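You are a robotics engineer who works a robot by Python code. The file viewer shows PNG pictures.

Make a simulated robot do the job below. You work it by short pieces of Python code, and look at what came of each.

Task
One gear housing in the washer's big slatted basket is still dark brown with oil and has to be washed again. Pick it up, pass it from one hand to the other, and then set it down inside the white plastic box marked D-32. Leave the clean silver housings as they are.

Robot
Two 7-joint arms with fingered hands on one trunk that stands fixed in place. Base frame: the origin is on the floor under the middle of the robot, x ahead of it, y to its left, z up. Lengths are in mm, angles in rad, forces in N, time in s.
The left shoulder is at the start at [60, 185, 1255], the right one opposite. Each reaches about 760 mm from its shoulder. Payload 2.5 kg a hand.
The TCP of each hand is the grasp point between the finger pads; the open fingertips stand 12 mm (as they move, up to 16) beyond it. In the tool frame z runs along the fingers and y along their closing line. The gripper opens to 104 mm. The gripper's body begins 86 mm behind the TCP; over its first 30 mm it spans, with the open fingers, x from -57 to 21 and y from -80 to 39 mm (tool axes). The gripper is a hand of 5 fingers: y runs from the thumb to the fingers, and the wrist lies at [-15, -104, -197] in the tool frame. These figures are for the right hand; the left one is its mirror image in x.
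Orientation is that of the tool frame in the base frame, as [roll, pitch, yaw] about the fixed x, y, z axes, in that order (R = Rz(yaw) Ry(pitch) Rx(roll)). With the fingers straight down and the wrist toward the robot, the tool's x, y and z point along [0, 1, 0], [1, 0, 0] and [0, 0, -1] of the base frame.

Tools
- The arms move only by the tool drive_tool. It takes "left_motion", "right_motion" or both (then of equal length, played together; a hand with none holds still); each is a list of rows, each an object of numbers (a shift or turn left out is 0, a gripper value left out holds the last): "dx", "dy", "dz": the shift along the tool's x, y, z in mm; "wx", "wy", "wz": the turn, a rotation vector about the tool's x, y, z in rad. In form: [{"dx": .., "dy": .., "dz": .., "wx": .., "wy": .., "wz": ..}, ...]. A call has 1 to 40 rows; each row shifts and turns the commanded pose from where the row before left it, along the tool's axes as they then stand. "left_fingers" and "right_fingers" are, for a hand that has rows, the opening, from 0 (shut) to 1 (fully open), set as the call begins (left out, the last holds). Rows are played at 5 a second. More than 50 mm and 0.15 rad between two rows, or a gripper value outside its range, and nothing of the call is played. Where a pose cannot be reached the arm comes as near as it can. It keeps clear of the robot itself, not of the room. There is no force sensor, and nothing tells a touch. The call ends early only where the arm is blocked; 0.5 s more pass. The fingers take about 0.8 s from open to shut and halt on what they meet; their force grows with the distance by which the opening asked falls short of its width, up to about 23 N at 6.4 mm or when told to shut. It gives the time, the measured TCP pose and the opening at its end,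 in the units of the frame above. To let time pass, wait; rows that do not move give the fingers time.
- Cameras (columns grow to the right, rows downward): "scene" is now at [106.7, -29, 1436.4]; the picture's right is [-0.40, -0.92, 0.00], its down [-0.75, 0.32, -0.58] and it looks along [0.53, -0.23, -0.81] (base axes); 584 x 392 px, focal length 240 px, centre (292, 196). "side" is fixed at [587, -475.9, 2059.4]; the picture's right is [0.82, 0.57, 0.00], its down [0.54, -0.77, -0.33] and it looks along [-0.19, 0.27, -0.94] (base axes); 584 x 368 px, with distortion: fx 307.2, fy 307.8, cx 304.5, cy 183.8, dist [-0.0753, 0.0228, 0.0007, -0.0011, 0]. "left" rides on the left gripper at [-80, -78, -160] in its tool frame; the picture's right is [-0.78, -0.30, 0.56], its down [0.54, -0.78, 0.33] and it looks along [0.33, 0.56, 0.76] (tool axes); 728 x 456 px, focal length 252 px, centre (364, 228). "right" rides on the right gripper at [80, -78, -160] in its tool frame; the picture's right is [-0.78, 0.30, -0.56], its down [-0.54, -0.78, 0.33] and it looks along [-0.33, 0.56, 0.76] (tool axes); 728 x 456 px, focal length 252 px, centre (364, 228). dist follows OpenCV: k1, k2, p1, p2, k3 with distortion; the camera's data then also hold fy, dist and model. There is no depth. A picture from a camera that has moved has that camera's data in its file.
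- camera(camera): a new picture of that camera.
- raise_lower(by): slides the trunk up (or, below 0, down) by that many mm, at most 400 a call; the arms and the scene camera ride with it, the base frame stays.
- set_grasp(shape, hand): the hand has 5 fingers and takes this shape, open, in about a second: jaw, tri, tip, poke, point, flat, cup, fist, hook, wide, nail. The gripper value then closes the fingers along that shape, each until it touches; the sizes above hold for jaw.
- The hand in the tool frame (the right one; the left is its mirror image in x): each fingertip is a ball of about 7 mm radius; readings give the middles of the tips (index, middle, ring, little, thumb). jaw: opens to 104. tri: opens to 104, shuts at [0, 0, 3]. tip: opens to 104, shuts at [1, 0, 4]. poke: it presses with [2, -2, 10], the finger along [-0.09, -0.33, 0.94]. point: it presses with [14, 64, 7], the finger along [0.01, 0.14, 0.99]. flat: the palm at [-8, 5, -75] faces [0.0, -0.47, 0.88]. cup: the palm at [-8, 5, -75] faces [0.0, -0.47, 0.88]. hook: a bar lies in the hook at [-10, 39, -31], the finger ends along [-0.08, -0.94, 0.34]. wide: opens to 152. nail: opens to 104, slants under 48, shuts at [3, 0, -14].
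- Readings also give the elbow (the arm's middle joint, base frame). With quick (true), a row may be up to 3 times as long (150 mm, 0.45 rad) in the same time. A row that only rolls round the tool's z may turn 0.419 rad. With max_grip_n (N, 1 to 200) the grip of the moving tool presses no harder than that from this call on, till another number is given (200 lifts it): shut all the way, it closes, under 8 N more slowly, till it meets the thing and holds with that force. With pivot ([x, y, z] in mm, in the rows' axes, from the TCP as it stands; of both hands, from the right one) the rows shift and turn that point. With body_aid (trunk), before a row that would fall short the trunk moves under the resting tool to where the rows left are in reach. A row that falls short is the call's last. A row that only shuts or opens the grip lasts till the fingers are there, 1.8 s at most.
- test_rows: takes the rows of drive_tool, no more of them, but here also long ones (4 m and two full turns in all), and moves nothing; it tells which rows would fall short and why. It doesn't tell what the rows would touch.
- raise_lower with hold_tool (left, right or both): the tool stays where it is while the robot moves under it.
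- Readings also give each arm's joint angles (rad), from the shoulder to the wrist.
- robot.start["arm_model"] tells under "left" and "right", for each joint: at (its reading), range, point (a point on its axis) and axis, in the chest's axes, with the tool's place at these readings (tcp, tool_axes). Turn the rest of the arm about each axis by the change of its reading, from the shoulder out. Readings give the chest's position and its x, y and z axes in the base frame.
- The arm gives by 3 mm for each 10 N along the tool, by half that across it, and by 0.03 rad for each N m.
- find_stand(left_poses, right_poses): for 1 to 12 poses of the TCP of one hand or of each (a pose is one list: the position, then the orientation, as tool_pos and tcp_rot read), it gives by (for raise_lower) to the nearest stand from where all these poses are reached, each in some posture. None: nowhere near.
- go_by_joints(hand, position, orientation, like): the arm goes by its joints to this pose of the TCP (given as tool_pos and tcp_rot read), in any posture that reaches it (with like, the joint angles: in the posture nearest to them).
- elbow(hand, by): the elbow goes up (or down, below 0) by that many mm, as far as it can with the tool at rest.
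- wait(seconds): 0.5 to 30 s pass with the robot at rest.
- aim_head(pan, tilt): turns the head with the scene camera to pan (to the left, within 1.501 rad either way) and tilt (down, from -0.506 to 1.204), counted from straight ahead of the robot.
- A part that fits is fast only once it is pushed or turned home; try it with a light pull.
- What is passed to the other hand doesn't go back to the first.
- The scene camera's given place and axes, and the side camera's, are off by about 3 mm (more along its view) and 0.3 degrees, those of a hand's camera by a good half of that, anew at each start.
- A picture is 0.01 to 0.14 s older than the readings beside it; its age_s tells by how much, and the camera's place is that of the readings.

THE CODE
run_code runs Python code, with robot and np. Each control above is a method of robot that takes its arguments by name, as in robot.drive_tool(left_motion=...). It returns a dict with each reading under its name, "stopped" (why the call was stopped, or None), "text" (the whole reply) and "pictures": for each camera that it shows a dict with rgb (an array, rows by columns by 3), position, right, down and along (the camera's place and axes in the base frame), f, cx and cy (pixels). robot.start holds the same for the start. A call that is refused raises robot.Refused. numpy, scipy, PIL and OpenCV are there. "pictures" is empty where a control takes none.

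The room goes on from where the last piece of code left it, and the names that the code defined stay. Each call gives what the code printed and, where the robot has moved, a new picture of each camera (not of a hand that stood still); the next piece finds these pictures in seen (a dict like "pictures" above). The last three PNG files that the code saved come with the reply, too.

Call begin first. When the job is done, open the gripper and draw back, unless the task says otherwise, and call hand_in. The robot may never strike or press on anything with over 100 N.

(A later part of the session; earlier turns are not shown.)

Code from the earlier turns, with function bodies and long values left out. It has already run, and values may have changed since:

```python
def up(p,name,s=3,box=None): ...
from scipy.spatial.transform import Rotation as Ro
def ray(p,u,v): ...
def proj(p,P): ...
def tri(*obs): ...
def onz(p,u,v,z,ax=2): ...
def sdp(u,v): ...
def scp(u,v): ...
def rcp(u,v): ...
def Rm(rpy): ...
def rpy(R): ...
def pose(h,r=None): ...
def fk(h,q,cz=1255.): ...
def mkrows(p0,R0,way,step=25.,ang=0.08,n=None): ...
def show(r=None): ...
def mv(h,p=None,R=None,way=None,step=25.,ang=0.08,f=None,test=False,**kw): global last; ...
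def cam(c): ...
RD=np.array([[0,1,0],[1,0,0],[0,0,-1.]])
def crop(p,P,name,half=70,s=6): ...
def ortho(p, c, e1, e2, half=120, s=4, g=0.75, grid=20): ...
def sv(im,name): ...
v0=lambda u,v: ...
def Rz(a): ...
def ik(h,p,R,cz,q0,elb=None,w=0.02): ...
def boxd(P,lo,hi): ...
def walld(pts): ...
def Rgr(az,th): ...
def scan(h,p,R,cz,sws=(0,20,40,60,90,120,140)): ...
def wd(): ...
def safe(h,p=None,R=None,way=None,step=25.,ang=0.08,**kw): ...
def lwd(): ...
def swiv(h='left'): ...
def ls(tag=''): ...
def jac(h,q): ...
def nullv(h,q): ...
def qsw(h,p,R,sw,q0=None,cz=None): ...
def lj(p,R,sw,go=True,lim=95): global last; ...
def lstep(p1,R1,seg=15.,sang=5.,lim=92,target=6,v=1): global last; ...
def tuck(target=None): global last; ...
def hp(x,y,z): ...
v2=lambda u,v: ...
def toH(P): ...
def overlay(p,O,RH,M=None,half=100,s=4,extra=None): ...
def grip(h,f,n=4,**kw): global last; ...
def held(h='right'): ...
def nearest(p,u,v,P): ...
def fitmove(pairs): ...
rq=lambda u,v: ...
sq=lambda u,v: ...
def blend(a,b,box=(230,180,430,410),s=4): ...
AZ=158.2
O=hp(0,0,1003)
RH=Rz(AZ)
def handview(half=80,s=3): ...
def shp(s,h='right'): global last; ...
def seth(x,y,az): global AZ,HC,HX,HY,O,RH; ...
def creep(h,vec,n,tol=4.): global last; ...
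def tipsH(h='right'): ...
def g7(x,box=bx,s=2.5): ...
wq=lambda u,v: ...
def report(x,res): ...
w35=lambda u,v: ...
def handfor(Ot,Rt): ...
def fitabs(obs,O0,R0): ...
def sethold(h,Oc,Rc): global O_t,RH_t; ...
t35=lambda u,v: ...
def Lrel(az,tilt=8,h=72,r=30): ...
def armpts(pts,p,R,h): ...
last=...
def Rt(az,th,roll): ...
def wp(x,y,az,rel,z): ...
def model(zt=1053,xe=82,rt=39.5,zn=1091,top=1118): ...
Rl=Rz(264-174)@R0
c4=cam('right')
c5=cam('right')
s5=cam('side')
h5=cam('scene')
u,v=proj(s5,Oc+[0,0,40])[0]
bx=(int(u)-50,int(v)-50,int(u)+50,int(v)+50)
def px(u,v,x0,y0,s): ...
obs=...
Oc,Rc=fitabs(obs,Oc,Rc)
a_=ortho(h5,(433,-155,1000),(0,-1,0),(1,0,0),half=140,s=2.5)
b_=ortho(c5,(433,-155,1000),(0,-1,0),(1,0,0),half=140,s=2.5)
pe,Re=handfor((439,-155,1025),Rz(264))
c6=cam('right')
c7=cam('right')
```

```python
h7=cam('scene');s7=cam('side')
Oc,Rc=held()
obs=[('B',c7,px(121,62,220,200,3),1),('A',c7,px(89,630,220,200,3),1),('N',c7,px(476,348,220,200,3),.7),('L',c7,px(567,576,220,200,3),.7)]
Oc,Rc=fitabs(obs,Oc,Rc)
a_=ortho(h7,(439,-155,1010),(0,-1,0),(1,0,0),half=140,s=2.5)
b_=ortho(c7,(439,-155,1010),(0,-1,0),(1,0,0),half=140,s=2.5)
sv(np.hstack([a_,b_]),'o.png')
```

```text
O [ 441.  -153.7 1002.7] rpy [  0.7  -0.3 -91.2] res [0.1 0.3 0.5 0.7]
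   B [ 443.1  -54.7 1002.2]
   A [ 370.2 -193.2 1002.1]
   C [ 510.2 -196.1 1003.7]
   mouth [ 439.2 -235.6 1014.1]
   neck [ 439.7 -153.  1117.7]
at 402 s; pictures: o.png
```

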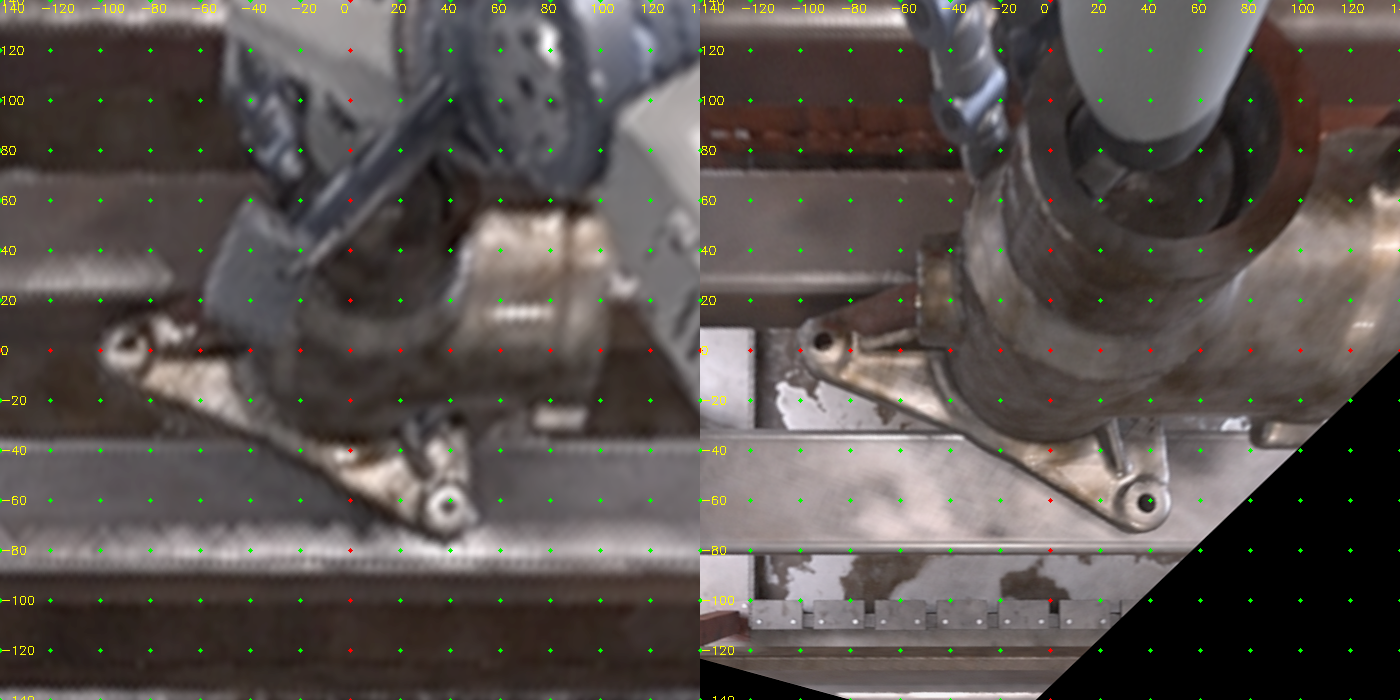

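```python
seth(440.5,-153.5,268.8)
RT=Rt(AZ,34,4);pT=hp(39.3,-0.8,1044)
p0,R0=pose('right')
pre=pT-100*RT[:,2]
RT2=Rt(AZ,25,4)
way=[(p0+[0,0,70],R0),(p0+[-20,-90,110],Rz(25)@R0),(pre+[0,-20,70],RT),(pre,RT),(pT,RT),(pT+[0,0,40],RT),(pT+[0,0,65],RT2),(pT+[0,0,65]-110*RT2[:,2],RT2)]
rows=mkrows(p0,R0,way,step=45,ang=0.15);print(len(rows))
print(robot.test_rows(right_motion=rows)['text'])
print(robot.start['arm_model']['right'])
```

```text
26
every row is in reach
right fingertips at the last pose, as now bent (base frame): [[443.0, -286.0, 1159.0], [444.0, -296.0, 1141.0], [436.0, -306.0, 1128.0], [442.0, -323.0, 1119.0], [424.0, -292.0, 1150.0]]
{'at': [0.1124, 1.8134, 0.14364, 1.72718, 1.72945, -1.14686, 0.20577], 'range': [[-1.15192, 2.96706], [-0.40143, 2.56563], [-2.56563, 2.56563], [0.03491, 2.51327], [-2.86234, 2.86234], [-2.00713, 2.00713], [-3.00197, 3.00197]], 'point': [[60.0, -126.2, 0.0], [60.0, -185.0, 0.0], [57.8, -263.6, 19.3], [72.1, -446.4, 69.4], [154.5, -450.1, 92.3], [324.2, -417.3, 129.2], [357.4, -417.4, 85.3]], 'axis': [[0.0, -1.0, 0.0], [-0.9937, 0.0, -0.1121], [-0.0269, -0.9707, 0.2387], [-0.25, 0.2378, 0.9386], [0.9603, 0.1852, 0.2088], [0.1621, -0.9791, 0.1229], [0.6021, -0.0005, -0.7984]], 'slides': [False, False, False, False, False, False, False], 'tcp': [428.8, -402.4, -68.0], 'tool_axes': [[0.001, 1.0, 0.0001], [1.0, -0.001, 0.0004], [0.0004, 0.0001, -1.0]]}
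at 402 s; pictures: scene, side
```

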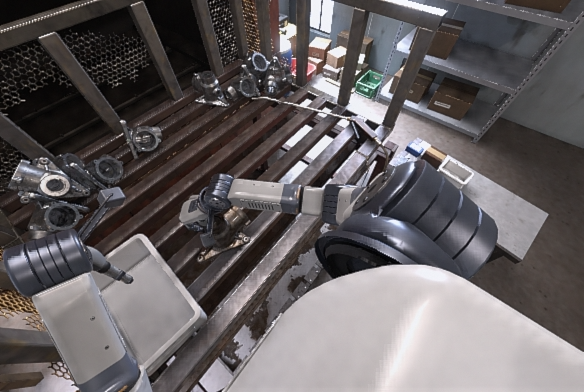

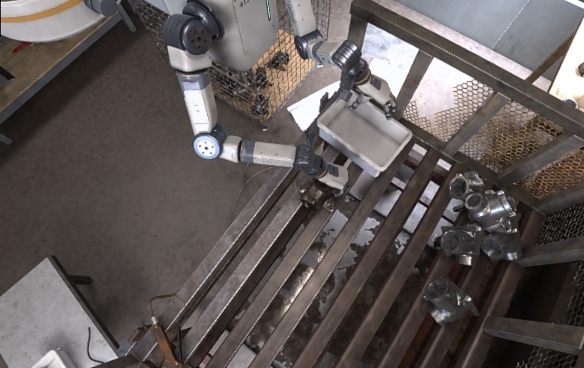

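```python
cz=last['chest position'][2]
for nm,p_,R_ in [('pre',pre,RT),('T',pT,RT),('lift',pT+[0,0,65],RT2),('back',pT+[0,0,65]-100*RT2[:,2],RT2)]:
    for sw in (20,40,60):
        q,e,pts,m=qsw('right',p_,R_,sw);print(nm,sw,q.round(2),'err %.1f marg %.2f'%(e,m),pts[3].round(),pts[5].round())
for azr in (75,90):
  for lift in (50,110):
    pl,Rl_=Lrel(azr,10);P=O+[0,0,lift]+RH@pl;Q=RH@Rl_
    for sw in (10,25):
        q,e,pts,m=qsw('left',P,Q,sw);print('L',azr,lift,sw,P.round(),q.round(2),'err %.1f marg %.2f wall %.0f'%(e,m,walld(pts)),pts[3].round(),pts[5].round())
```

```text
pre 20 [ 0.22  0.4   0.45  0.82  1.49 -1.31 -0.72] err 0.0 marg 0.70 [ 131. -299. 1298.] [ 319. -445. 1190.]
pre 40 [ 0.18  0.53  0.15  0.82  1.81 -1.17 -0.73] err 0.0 marg 0.79 [ 120. -325. 1309.] [ 319. -445. 1190.]
pre 60 [ 0.18  0.67 -0.17  0.82  2.16 -1.04 -0.79] err 0.0 marg 0.70 [ 117. -350. 1326.] [ 319. -445. 1190.]
T 20 [ 0.22  0.29  0.25  0.72  1.61 -1.09 -0.86] err 0.0 marg 0.69 [ 135. -266. 1286.] [ 324. -362. 1134.]
T 40 [ 0.21  0.41 -0.07  0.72  1.95 -0.96 -0.89] err 0.0 marg 0.69 [ 131. -290. 1294.] [ 324. -362. 1134.]
T 60 [ 0.24  0.52 -0.42  0.72  2.33 -0.86 -0.98] err 0.0 marg 0.53 [ 134. -313. 1306.] [ 324. -362. 1134.]
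lift 20 [ 0.14  0.29  0.31  0.97  1.62 -1.21 -0.61] err 0.0 marg 0.69 [ 115. -269. 1281.] [ 326. -376. 1171.]
lift 40 [ 0.11  0.45  0.01  0.97  1.95 -1.05 -0.65] err 0.0 marg 0.85 [ 108. -303. 1294.] [ 326. -376. 1171.]
lift 60 [ 0.14  0.61 -0.32  0.97  2.32 -0.91 -0.76] err 0.0 marg 0.55 [ 111. -334. 1313.] [ 326. -376. 1171.]
back 20 [ 0.24  0.44  0.48  0.85  1.57 -1.43 -0.58] err 0.0 marg 0.57 [ 133. -309. 1304.] [ 321. -466. 1214.]
back 40 [ 0.18  0.58  0.19  0.85  1.9  -1.29 -0.61] err 0.0 marg 0.72 [ 120. -336. 1316.] [ 321. -466. 1214.]
back 60 [ 0.18  0.72 -0.13  0.85  2.24 -1.16 -0.68] err 0.0 marg 0.62 [ 116. -361. 1335.] [ 321. -466. 1214.]
L 75 50 10 [ 469. -162. 1125.] [ 0.48 -0.26 -0.77  1.13 -0.09 -0.98  0.65] err 0.0 marg 0.14 wall 151 [ 191.  101. 1311.] [ 374.  -85. 1312.]
L 75 50 25 [ 469. -162. 1125.] [ 0.59 -0.18 -0.97  1.13  0.03 -0.99  0.82] err 0.0 marg 0.23 wall 126 [ 215.  122. 1320.] [ 374.  -85. 1312.]
L 75 110 10 [ 469. -162. 1185.] [ 0.51 -0.27 -0.75  1.32 -0.06 -1.19  0.61] err 0.0 marg 0.13 wall 149 [ 198.  100. 1316.] [ 374.  -85. 1372.]
L 75 110 25 [ 469. -162. 1185.] [ 0.63 -0.17 -0.93  1.32  0.08 -1.19  0.78] err 0.0 marg 0.24 wall 121 [ 225.  125. 1327.] [ 374.  -85. 1372.]
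L 90 50 10 [ 470. -154. 1125.] [ 0.49 -0.3  -0.8   1.1  -0.24 -1.11  0.96] err 0.0 marg 0.10 wall 157 [ 192.   90. 1316.] [ 367. -103. 1317.]
L 90 50 25 [ 470. -154. 1125.] [ 0.6  -0.22 -1.    1.1  -0.09 -1.13  1.12] err 0.0 marg 0.18 wall 135 [ 216.  109. 1325.] [ 367. -103. 1317.]
L 90 110 10 [ 470. -154. 1185.] [ 0.53 -0.31 -0.78  1.28 -0.21 -1.31  0.9 ] err 0.0 marg 0.09 wall 155 [ 199.   89. 1321.] [ 367. -103. 1377.]
L 90 110 25 [ 470. -154. 1185.] [ 0.65 -0.21 -0.96  1.28 -0.04 -1.33  1.06] err 0.0 marg 0.19 wall 130 [ 226.  112. 1332.] [ 367. -103. 1377.]
at 402 s; pictures: none, as the robot has not moved
```

```python
grip('right',0.26,n=4)
tipsH()
c8=cam('right')
ok=creep('right',(0,0,70),5,tol=5)
c9=cam('right')
a_=ortho(c9,(440.5,-153.5,1118),(0,-1,0),(1,0,0),half=100,s=4)
b_=ortho(c9,(440.5,-153.5,1013),(0,-1,0),(1,0,0),half=100,s=4)
sv(np.hstack([a_,b_]),'o.png')
```

```text
t 404.8 stopped None chest [0.9, 1.0, 1532.7]
  left [454.4, 71.3, 1243.5] [3.141, 0.005, 1.953] w 103.7 elb [167.8, 147.3, 1288.4] q [0.346, -0.099, -0.456, 1.932, -0.417, -1.81, 0.66]
  right [467.4, -138.6, 1075.0] [-3.105, 0.108, 2.188] w 27.6 elb [154.2, -302.9, 1308.7] q [0.328, 0.503, -0.63, 1.508, 0.562, -0.894, -0.133]
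  tips [[5.7, 20.8, 4.4], [-12.2, 19.5, 4.3], [-27.6, 21.4, -0.2], [-43.8, 23.2, -12.6], [-0.6, -21.9, 3.5]]
    [5.7, 20.8, 4.4] [ -31.9   40.1 1069.3] r 51.2
    [-12.2, 19.5, 4.3] [ -16.8   49.7 1071.3] r 52.5
    [-27.6, 21.4, -0.2] [  -6.1   60.1 1077.4] r 60.4
    [-43.8, 23.2, -12.6] [   4.4   70.8 1091.4] r 70.9
    [-0.6, -21.9, 3.5] [  -1.6    9.4 1072.4] r 9.5
1 [ 469.  -138.8 1089.1] [-3.106, 0.107, 2.188] lag -0.1 [-0.6, -21.9, 3.5] None
2 [ 467.8 -138.8 1103. ] [-3.103, 0.108, 2.188] lag 0.0 [-0.6, -21.9, 3.5] None
3 [ 468.4 -138.5 1118.7] [-3.107, 0.107, 2.187] lag -1.7 [-0.6, -21.9, 3.5] None
4 [ 468.5 -139.2 1131.3] [-3.104, 0.109, 2.187] lag -0.3 [-0.6, -21.9, 3.5] None
5 [ 467.8 -139.6 1145. ] [-3.106, 0.106, 2.185] lag 0.0 [-0.6, -21.9, 3.5] None
at 409 s; pictures: scene, right, side, o.png
```

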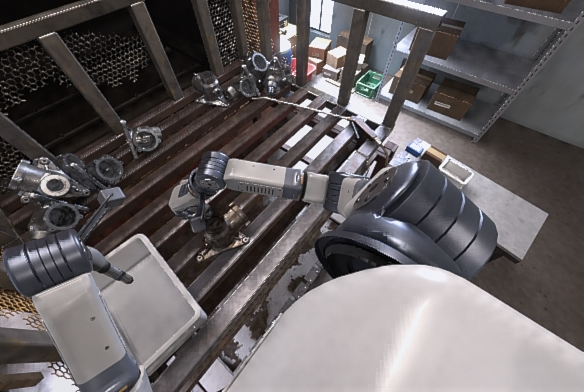

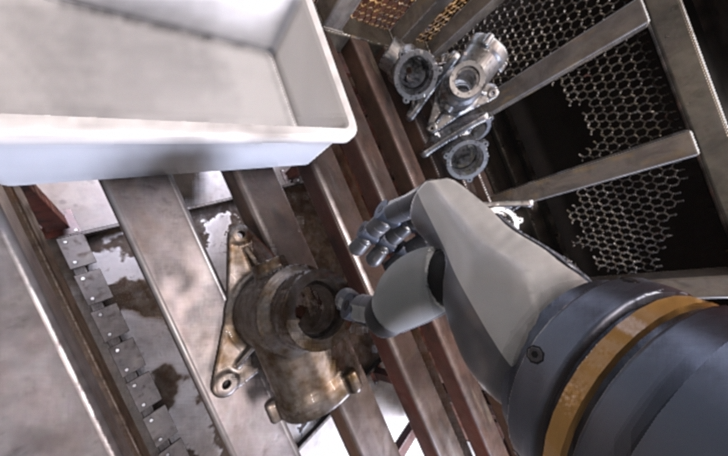

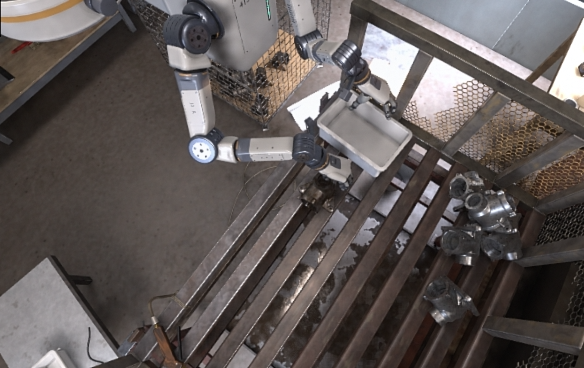

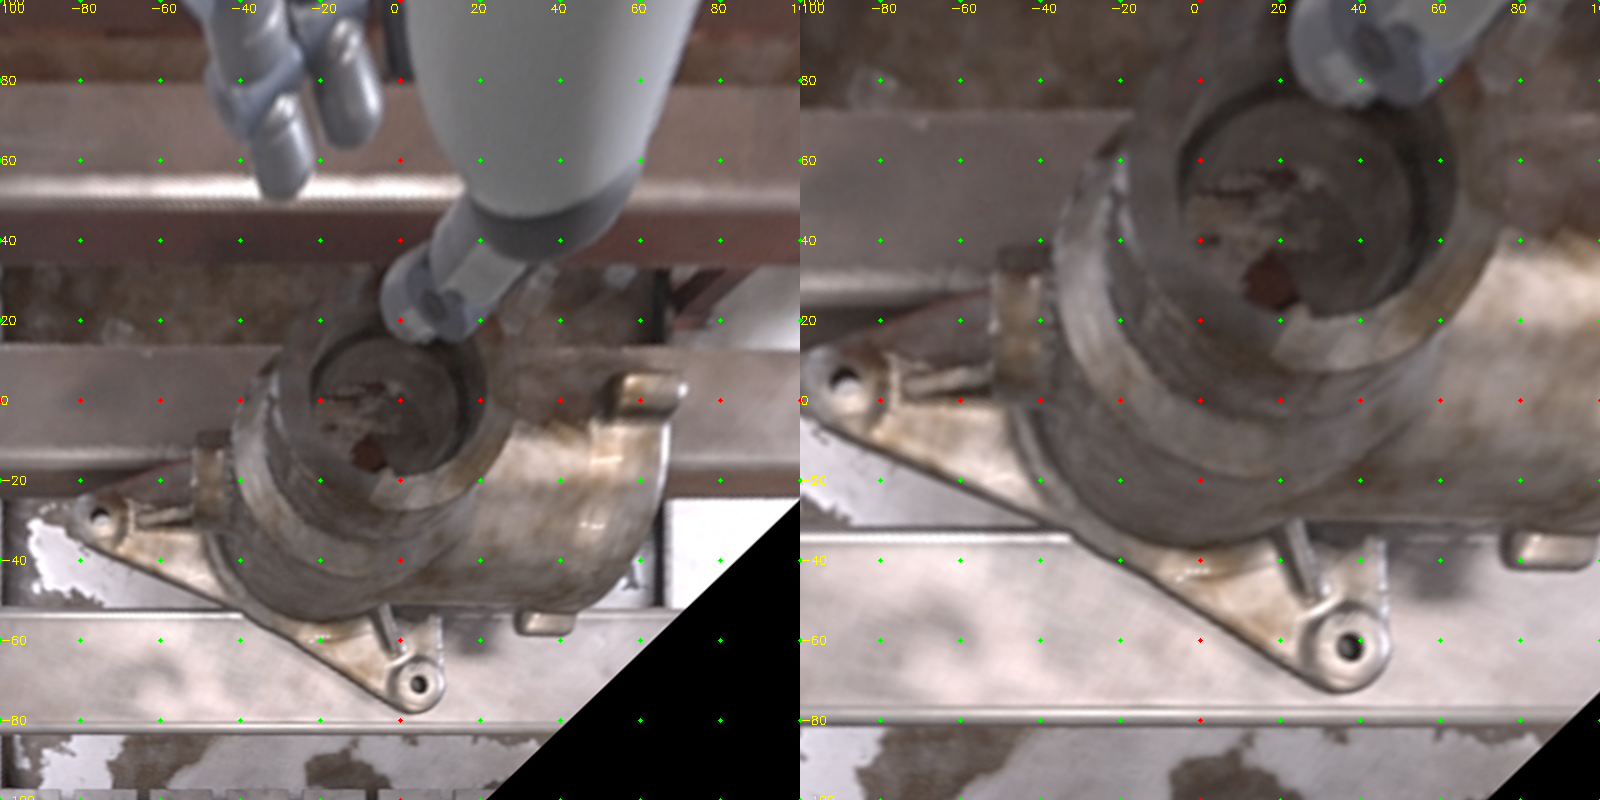

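```python
seth(442,-153.7,268.2)
RT=Rt(AZ,34,4);pT=hp(39.3,-0.8,1044);pre=pT-110*RT[:,2]
p0,R0=pose('right')
Rmid=Ro.from_rotvec(Ro.from_matrix(RT@R0.T).as_rotvec()*0.4).as_matrix()@R0
way=[(p0+[0,-10,25],R0),(np.array([455,-250,1180.]),Rmid),(pre+[0,-10,45],RT)]
safe('right',way=way,step=20,ang=0.07)
mv('right',pre,RT,step=15,f=1.0)
sv(overlay(cam('right'),O,RH,half=110,s=4),'ov.png')
```

```text
every row is in reach
right fingertips at the last pose, as now bent (base frame): [[453.0, -287.0, 1155.0], [454.0, -298.0, 1140.0], [455.0, -310.0, 1130.0], [457.0, -328.0, 1124.0], [412.0, -290.0, 1148.0]]
t 413.6 stopped None chest [1.0, 0.9, 1532.7]
  left [454.5, 71.2, 1243.6] [3.141, 0.005, 1.953] w 103.7 elb [167.8, 147.3, 1288.4] q [0.346, -0.099, -0.456, 1.932, -0.417, -1.81, 0.66]
  right [434.6, -293.8, 1151.2] [3.016, -0.973, 1.645] w 27.6 elb [96.7, -354.9, 1323.1] q [0.072, 0.661, 0.126, 1.068, 1.892, -1.121, -0.532]
t 414.9 stopped None chest [0.8, 0.7, 1532.5]
  left [454.5, 71.3, 1243.6] [3.141, 0.005, 1.953] w 103.7 elb [167.8, 147.3, 1288.4] q [0.346, -0.099, -0.456, 1.932, -0.417, -1.81, 0.66]
  right [430.4, -284.0, 1105.1] [3.018, -0.972, 1.644] w 102.8 elb [115.6, -335.5, 1313.2] q [0.159, 0.578, 0.101, 0.843, 1.88, -1.143, -0.717]
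origin 174 168 s 4
at 415 s; pictures: scene, right, side, ov.png
```

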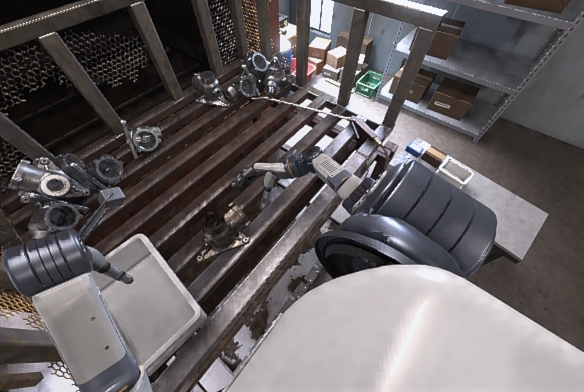

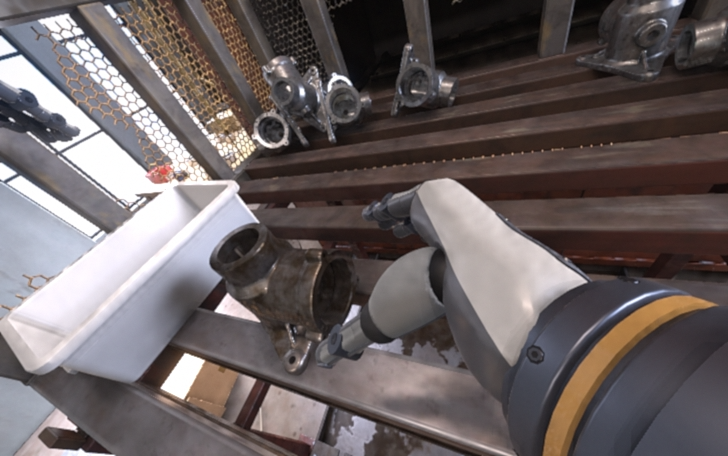

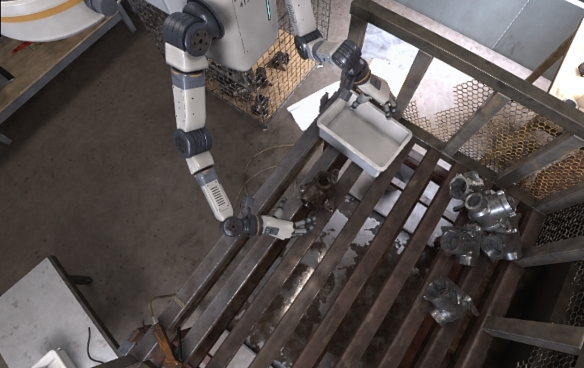

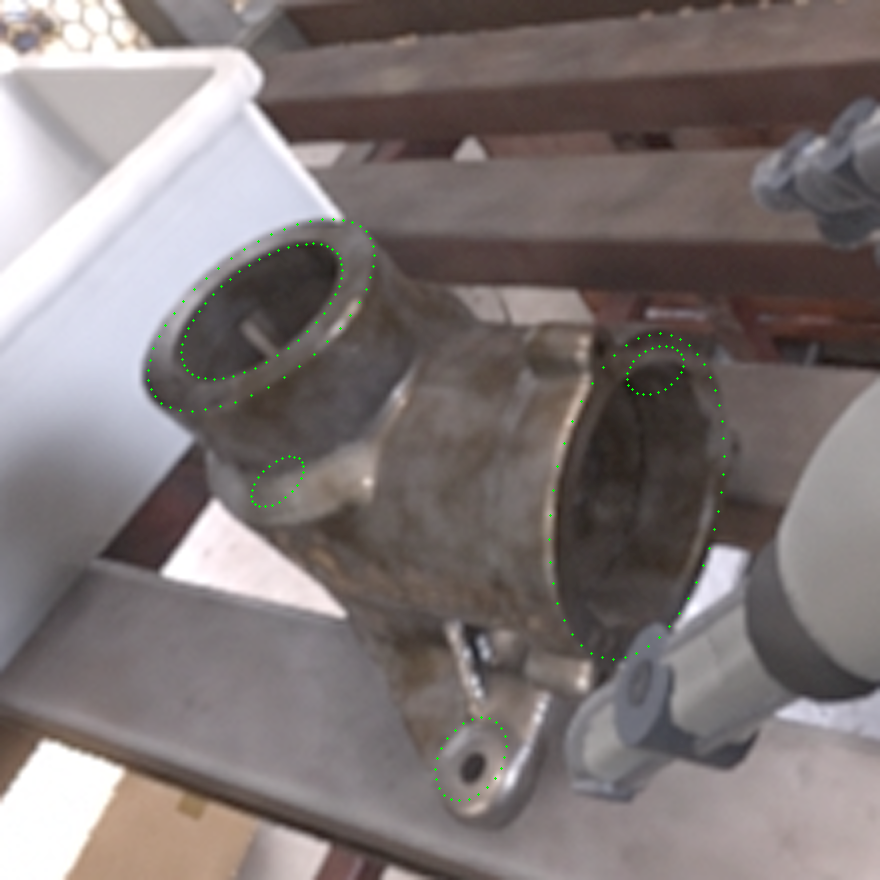

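```python
pl,Rl_=Lrel(86,10);PL=O+RH@pl;QL=RH@Rl_
print(PL,np.degrees(rpy(QL)))
ok=lstep((462,-40,1235),Rz(8)@RD,seg=15,sang=5,lim=82)
if ok: ok=lstep((PL[0],PL[1],1222),QL,seg=18,sang=5,lim=82)
if ok:
    grip('left',0.28,n=3);ls()
```

```text
[ 471.84642126 -156.73168892 1075.        ] [179.2953004    9.97539104  84.1384985 ]
1 [454.9, 56.9, 1242.5] yaw 20 elb [176.3, 152.2, 1288.2] sw 4>7 wall 122>115 1532.6
2 [456.6, 42.5, 1242.2] yaw 19 elb [182.6, 158.5, 1292.8] sw 7>11 wall 115>106 1532.6
3 [456.7, 31.0, 1240.8] yaw 17 elb [192.4, 163.0, 1295.8] sw 11>14 wall 106>98 1532.5
4 [459.3, 14.7, 1237.7] yaw 15 elb [199.7, 164.2, 1303.5] sw 14>17 wall 98>91 1532.8
5 [460.1, 1.4, 1240.0] yaw 13 elb [195.7, 155.5, 1300.8] sw 12>15 wall 110>103 1532.9
6 [458.9, -11.5, 1236.6] yaw 12 elb [204.5, 153.7, 1305.8] sw 15>18 wall 104>98 1532.9
7 [461.9, -24.9, 1236.9] yaw 10 elb [203.1, 142.7, 1308.6] sw 12>16 wall 117>110 1532.5
8 [460.7, -40.2, 1234.0] yaw 8 elb [213.9, 145.8, 1312.3] sw 16>19 wall 110>106 1532.3
end 426.6 [460.3, -40.6, 1234.5] [3.14, 0.003, 1.71] elb [199.2, 129.6, 1305.4] sw 13 wall 124 [0.499, -0.155, -0.724, 1.679, -0.276, -1.723, 0.798] 1532.9 None
1 [462.0, -55.1, 1232.2] yaw 6 elb [208.4, 131.5, 1311.6] sw 13>16 wall 124>120 1533.0
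2 [463.6, -76.6, 1232.5] yaw 4 elb [214.5, 134.3, 1318.9] sw 16>19 wall 120>116 1532.2
3 [466.3, -89.7, 1229.4] yaw 2 elb [227.9, 137.1, 1327.1] sw 19>23 wall 117>111 1532.9
4 [468.6, -106.0, 1228.3] yaw 0 elb [235.4, 136.0, 1332.1] sw 23>27 wall 112>109 1532.5
5 [468.8, -124.1, 1224.2] yaw -2 elb [228.2, 123.0, 1332.8] sw 20>23 wall 123>122 1532.7
6 [470.1, -140.4, 1223.4] yaw -4 elb [237.9, 122.9, 1335.3] sw 23>27 wall 122>118 1532.3
7 [471.5, -157.1, 1221.7] yaw -6 elb [246.5, 120.6, 1343.6] sw 26>30 wall 119>119 1532.7
end 436.3 [471.4, -156.0, 1223.1] [3.132, 0.175, 1.466] elb [231.3, 110.4, 1335.7] sw 23 wall 129 [0.672, -0.22, -0.899, 1.365, 0.007, -1.395, 0.927] 1532.5 None
t 438.3 stopped None chest [0.3, 0.6, 1532.6]
  left [471.6, -156.0, 1223.3] [3.132, 0.175, 1.466] w 28.5 elb [231.3, 110.4, 1335.7] q [0.674, -0.22, -0.901, 1.365, 0.007, -1.395, 0.929]
  right [431.3, -283.5, 1106.4] [3.02, -0.969, 1.643] w 102.8 elb [114.3, -334.2, 1314.2] q [0.157, 0.578, 0.101, 0.843, 1.878, -1.143, -0.717]
  tips [[-6.7, 20.9, 3.8], [10.8, 20.8, 3.8], [27.1, 22.0, -0.2], [43.6, 23.1, -11.5], [0.6, -23.0, 2.5]]
 438.3 [471.6, -156.0, 1223.3] [3.132, 0.175, 1.466] elb [231.3, 110.4, 1335.7] sw 24 wall 129 [0.674, -0.22, -0.901, 1.365, 0.007, -1.395, 0.929] 1532.6 None
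at 438 s; pictures: scene, left, side
```

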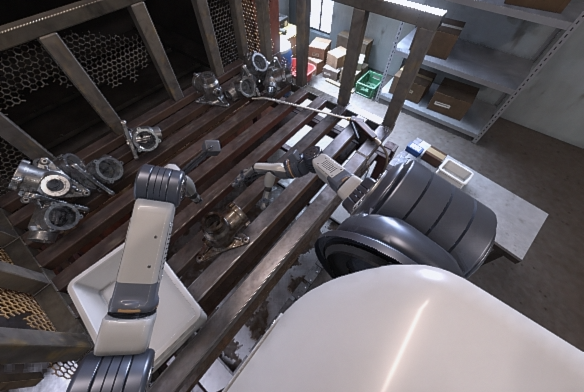

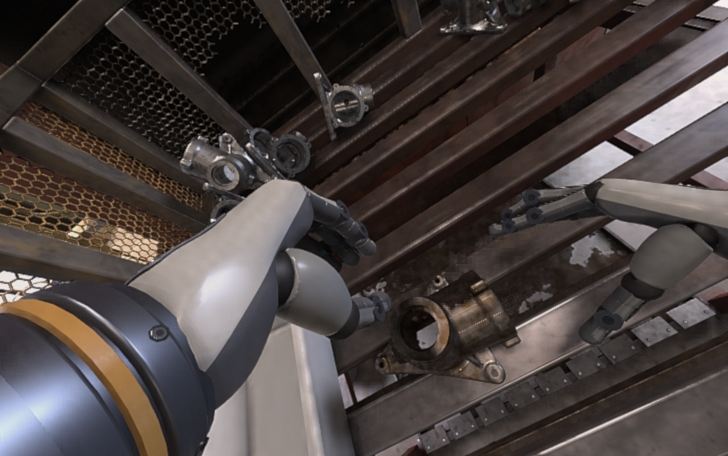

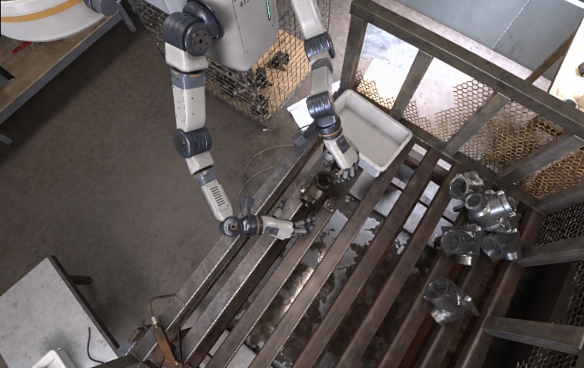

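```python
l0=cam('left')
sv(overlay(l0,O,RH,half=100,s=5),'ov.png')
a_=ortho(l0,(442,-153.7,1118),(0,-1,0),(1,0,0),half=100,s=4)
b_=ortho(l0,(442,-153.7,1013),(0,-1,0),(1,0,0),half=100,s=4)
sv(np.hstack([a_,b_]),'o.png')
mv('left',PL+[0,0,45],QL,test=True)
tipsH('left')
```

```text
origin 346 226 s 5
every row is in reach
left fingertips at the last pose, as now bent (base frame): [[492.0, -165.0, 1116.0], [494.0, -149.0, 1113.0], [497.0, -133.0, 1114.0], [500.0, -115.0, 1123.0], [449.0, -155.0, 1115.0]]
    [-6.7, 20.9, 3.8] [  10.1   50.  1220.9] r 51.0
    [10.8, 20.8, 3.8] [  -7.1   51.2 1217.9] r 51.7
    [27.1, 22.0, -0.2] [ -23.7   53.6 1219. ] r 58.6
    [43.6, 23.1, -11.5] [ -41.8   55.9 1227.3] r 69.8
    [0.6, -23.0, 2.5] [-4.0000e-01  6.8000e+00  1.2205e+03] r 6.8
at 438 s; pictures: scene, side, ov.png, o.png
```

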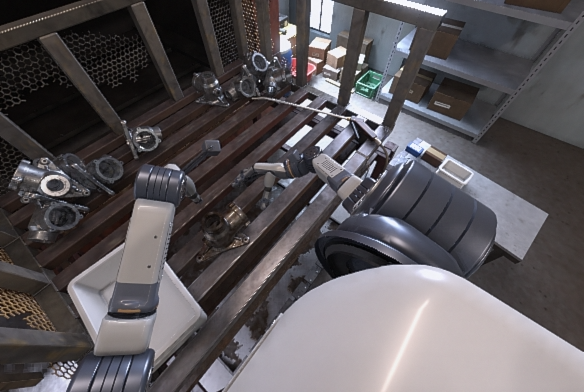

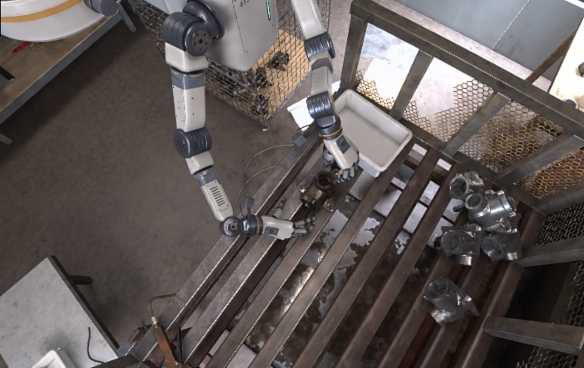

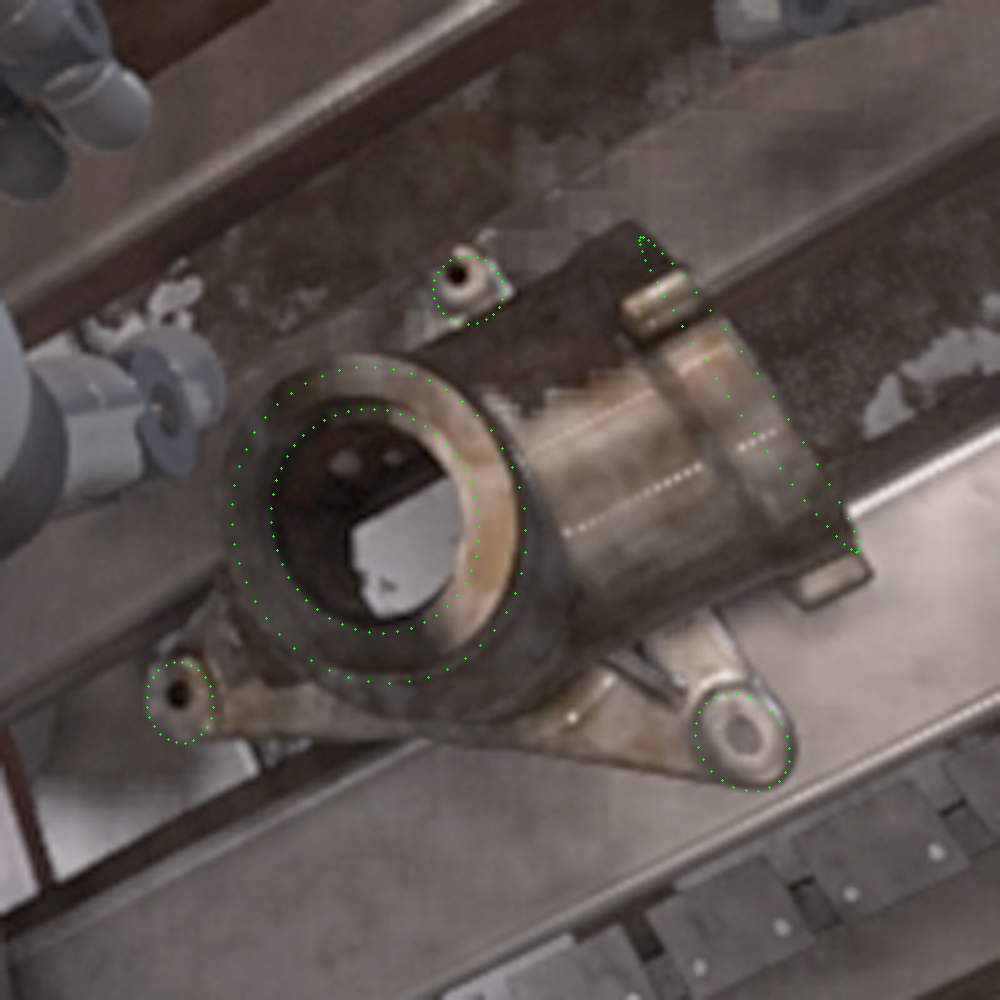

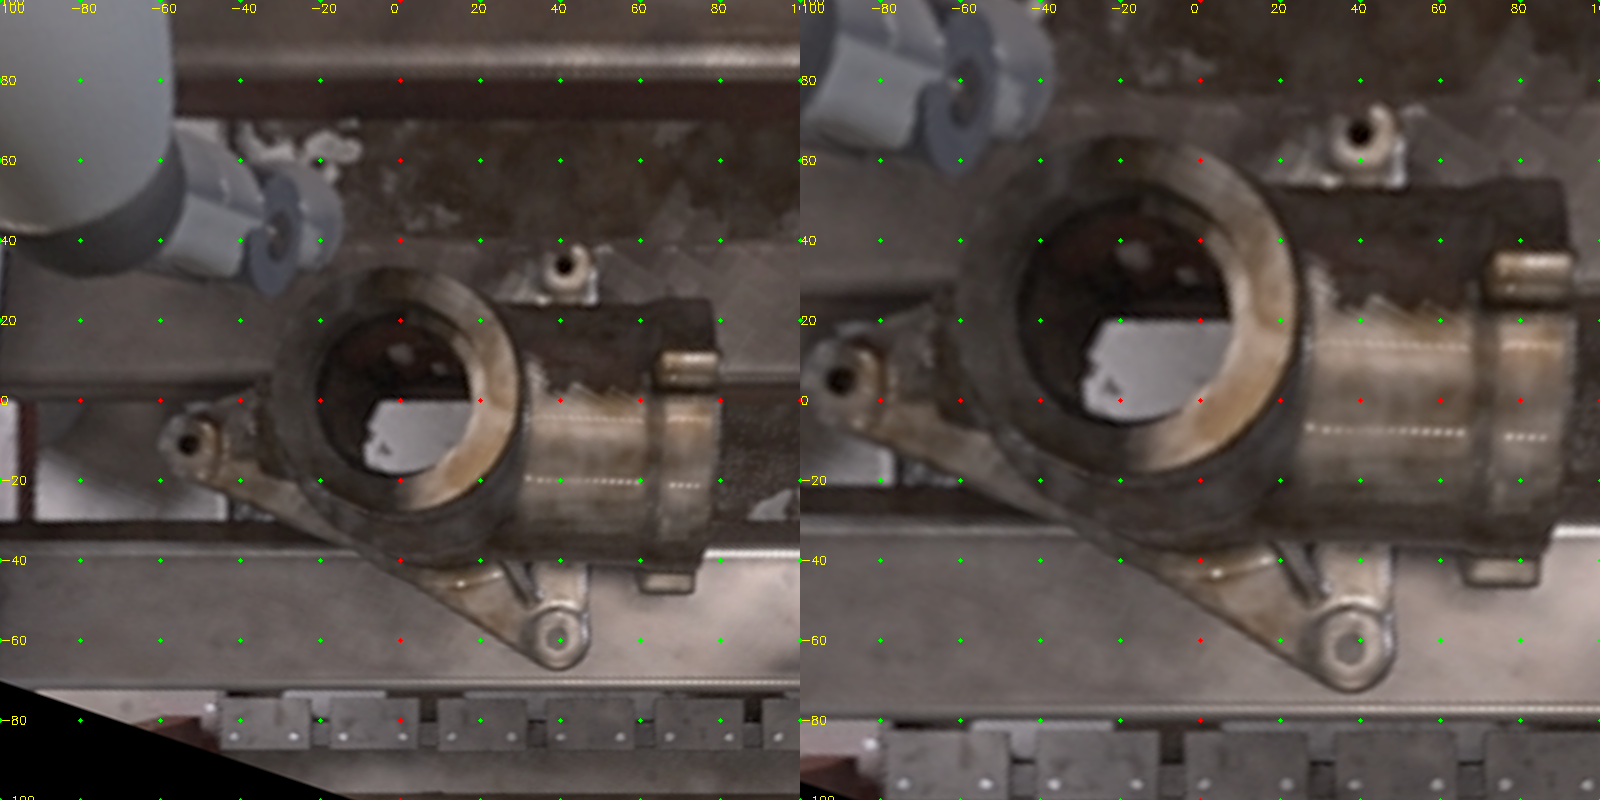

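```python
seth(443,-153.3,268.3)
RT=Rt(AZ,34,4);pT=hp(39.3,-0.8,1044)
mv('right',pT-66*RT[:,2],RT,step=15,f=1.0)
ok=creep('right',pT-pose('right')[0],6,tol=3.5)
tipsH();print(toH(pose('right')[0]))
l1=cam('left');r1=cam('right')
sv(blend(l0,l1,box=(340,200,620,420),s=3),'b.png')
```

```text
t 439.4 stopped None chest [0.3, 0.7, 1532.6]
  left [471.5, -155.9, 1223.3] [3.132, 0.175, 1.466] w 29.0 elb [231.3, 110.4, 1335.7] q [0.674, -0.22, -0.901, 1.365, 0.007, -1.395, 0.929]
  right [436.5, -247.3, 1080.0] [3.023, -0.971, 1.642] w 102.8 elb [118.8, -312.5, 1303.0] q [0.176, 0.487, 0.075, 0.81, 1.845, -1.08, -0.768]
1 [ 439.2 -237.6 1073.3] [3.023, -0.968, 1.64] lag -1.0 [0.1, -58.9, 1.9] None
2 [ 440.  -228.8 1068.6] [3.023, -0.968, 1.642] lag -0.0 [0.1, -58.9, 1.9] None
3 [ 441.  -220.  1061.1] [3.023, -0.968, 1.642] lag -0.6 [0.1, -58.9, 1.9] None
4 [ 439.6 -211.5 1055.9] [3.023, -0.968, 1.642] lag 0.5 [0.1, -58.9, 1.9] None
5 [ 441.8 -201.4 1050.7] [3.023, -0.968, 1.642] lag 0.0 [0.1, -58.9, 1.9] None
6 [ 442.4 -194.1 1046.7] [3.018, -0.974, 1.638] lag 2.7 [1.5, -59.8, 2.4] None
    [6.0, 58.5, 2.8] [  35.4   58.8 1054.2] r 68.6
    [-10.8, 58.9, 2.7] [  44.9   60.1 1040.3] r 75.0
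    [-26.1, 60.8, 0.0] [  55.7   62.7 1029.3] r 83.9
    [-43.2, 57.6, -19.3] [  81.3   59.6 1025.7] r 100.8
    [1.5, -59.8, 2.4] [  37.6  -59.  1042.5] r 70.0
[4.0800e+01 6.0000e-01 1.0467e+03]
at 444 s; pictures: scene, right, side, b.png
```

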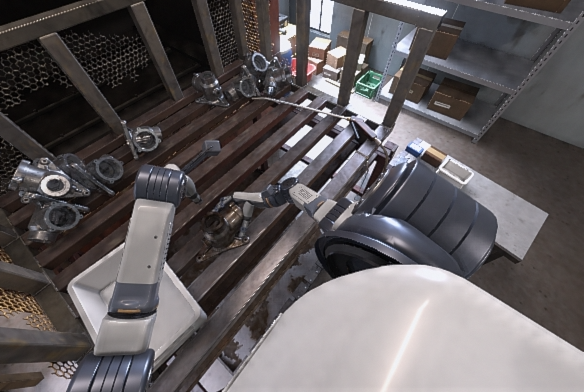

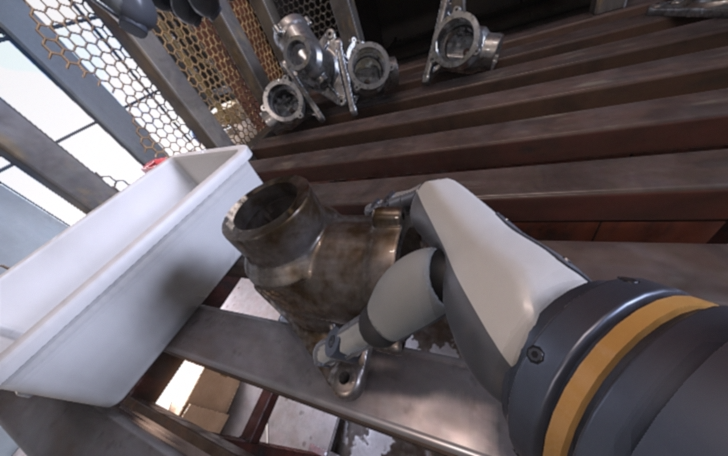

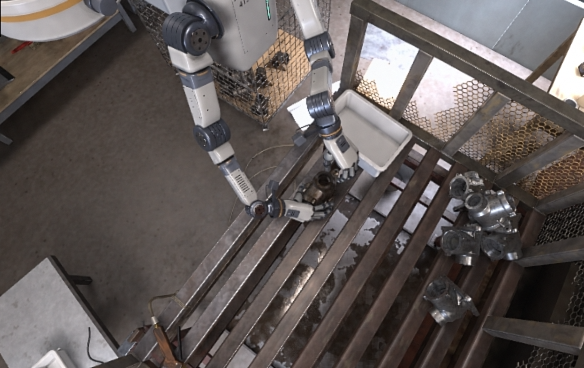

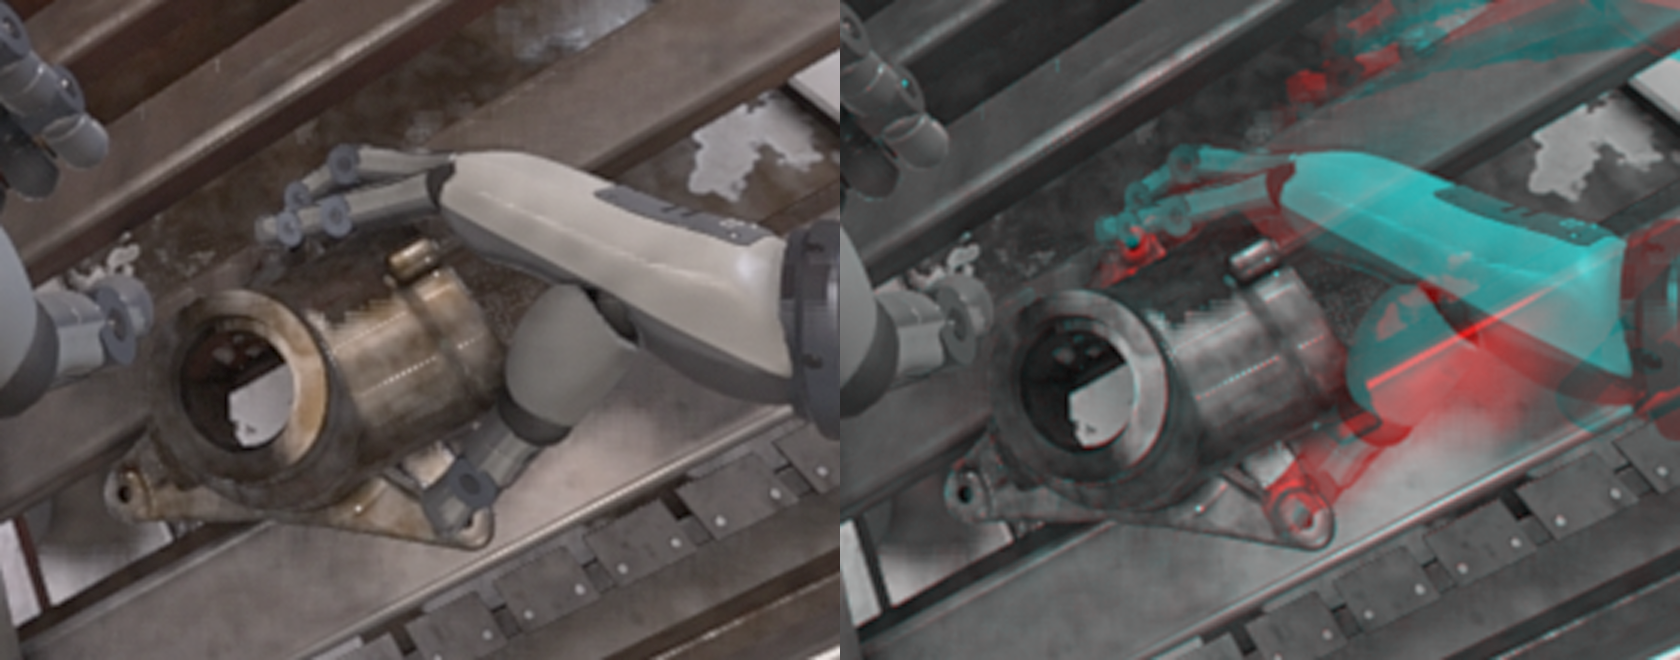

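```python
grip('right',0,n=5)
tipsH();print(toH(pose('right')[0]))
l2=cam('left');r2=cam('right')
sv(blend(l1,l2,box=(340,200,620,420),s=3),'b.png')
sv(blend(r1,r2,box=(200,160,460,420),s=3),'b2.png')
```

```text
t 445.8 stopped None chest [-0.9, -0.3, 1533.3]
  left [471.9, -154.8, 1220.9] [3.13, 0.175, 1.466] w 29.0 elb [231.3, 110.4, 1335.7] q [0.674, -0.22, -0.901, 1.365, 0.007, -1.395, 0.929]
  right [443.9, -193.4, 1045.6] [3.025, -0.972, 1.633] w 91.0 elb [133.9, -280.1, 1290.3] q [0.209, 0.36, 0.052, 0.733, 1.808, -0.993, -0.853]
  tips [[6.3, 59.1, 2.9], [-10.8, 42.5, 3.9], [-27.5, 43.2, 0.2], [-42.5, 43.7, -12.3], [1.0, -59.3, 1.5]]
    [6.3, 59.1, 2.9] [  34.4   60.9 1053.1] r 69.9
    [-10.8, 42.5, 3.9] [  43.1   45.2 1037.3] r 62.5
    [-27.5, 43.2, 0.2] [  55.5   46.6 1025.6] r 72.5
    [-42.5, 43.7, -12.3] [  74.3   47.4 1020.2] r 88.1
    [1.0, -59.3, 1.5] [  38.   -57.1 1041.7] r 68.6
[  40.1    2.1 1045.6]
at 446 s; pictures: scene, right, side, b.png, b2.png
```

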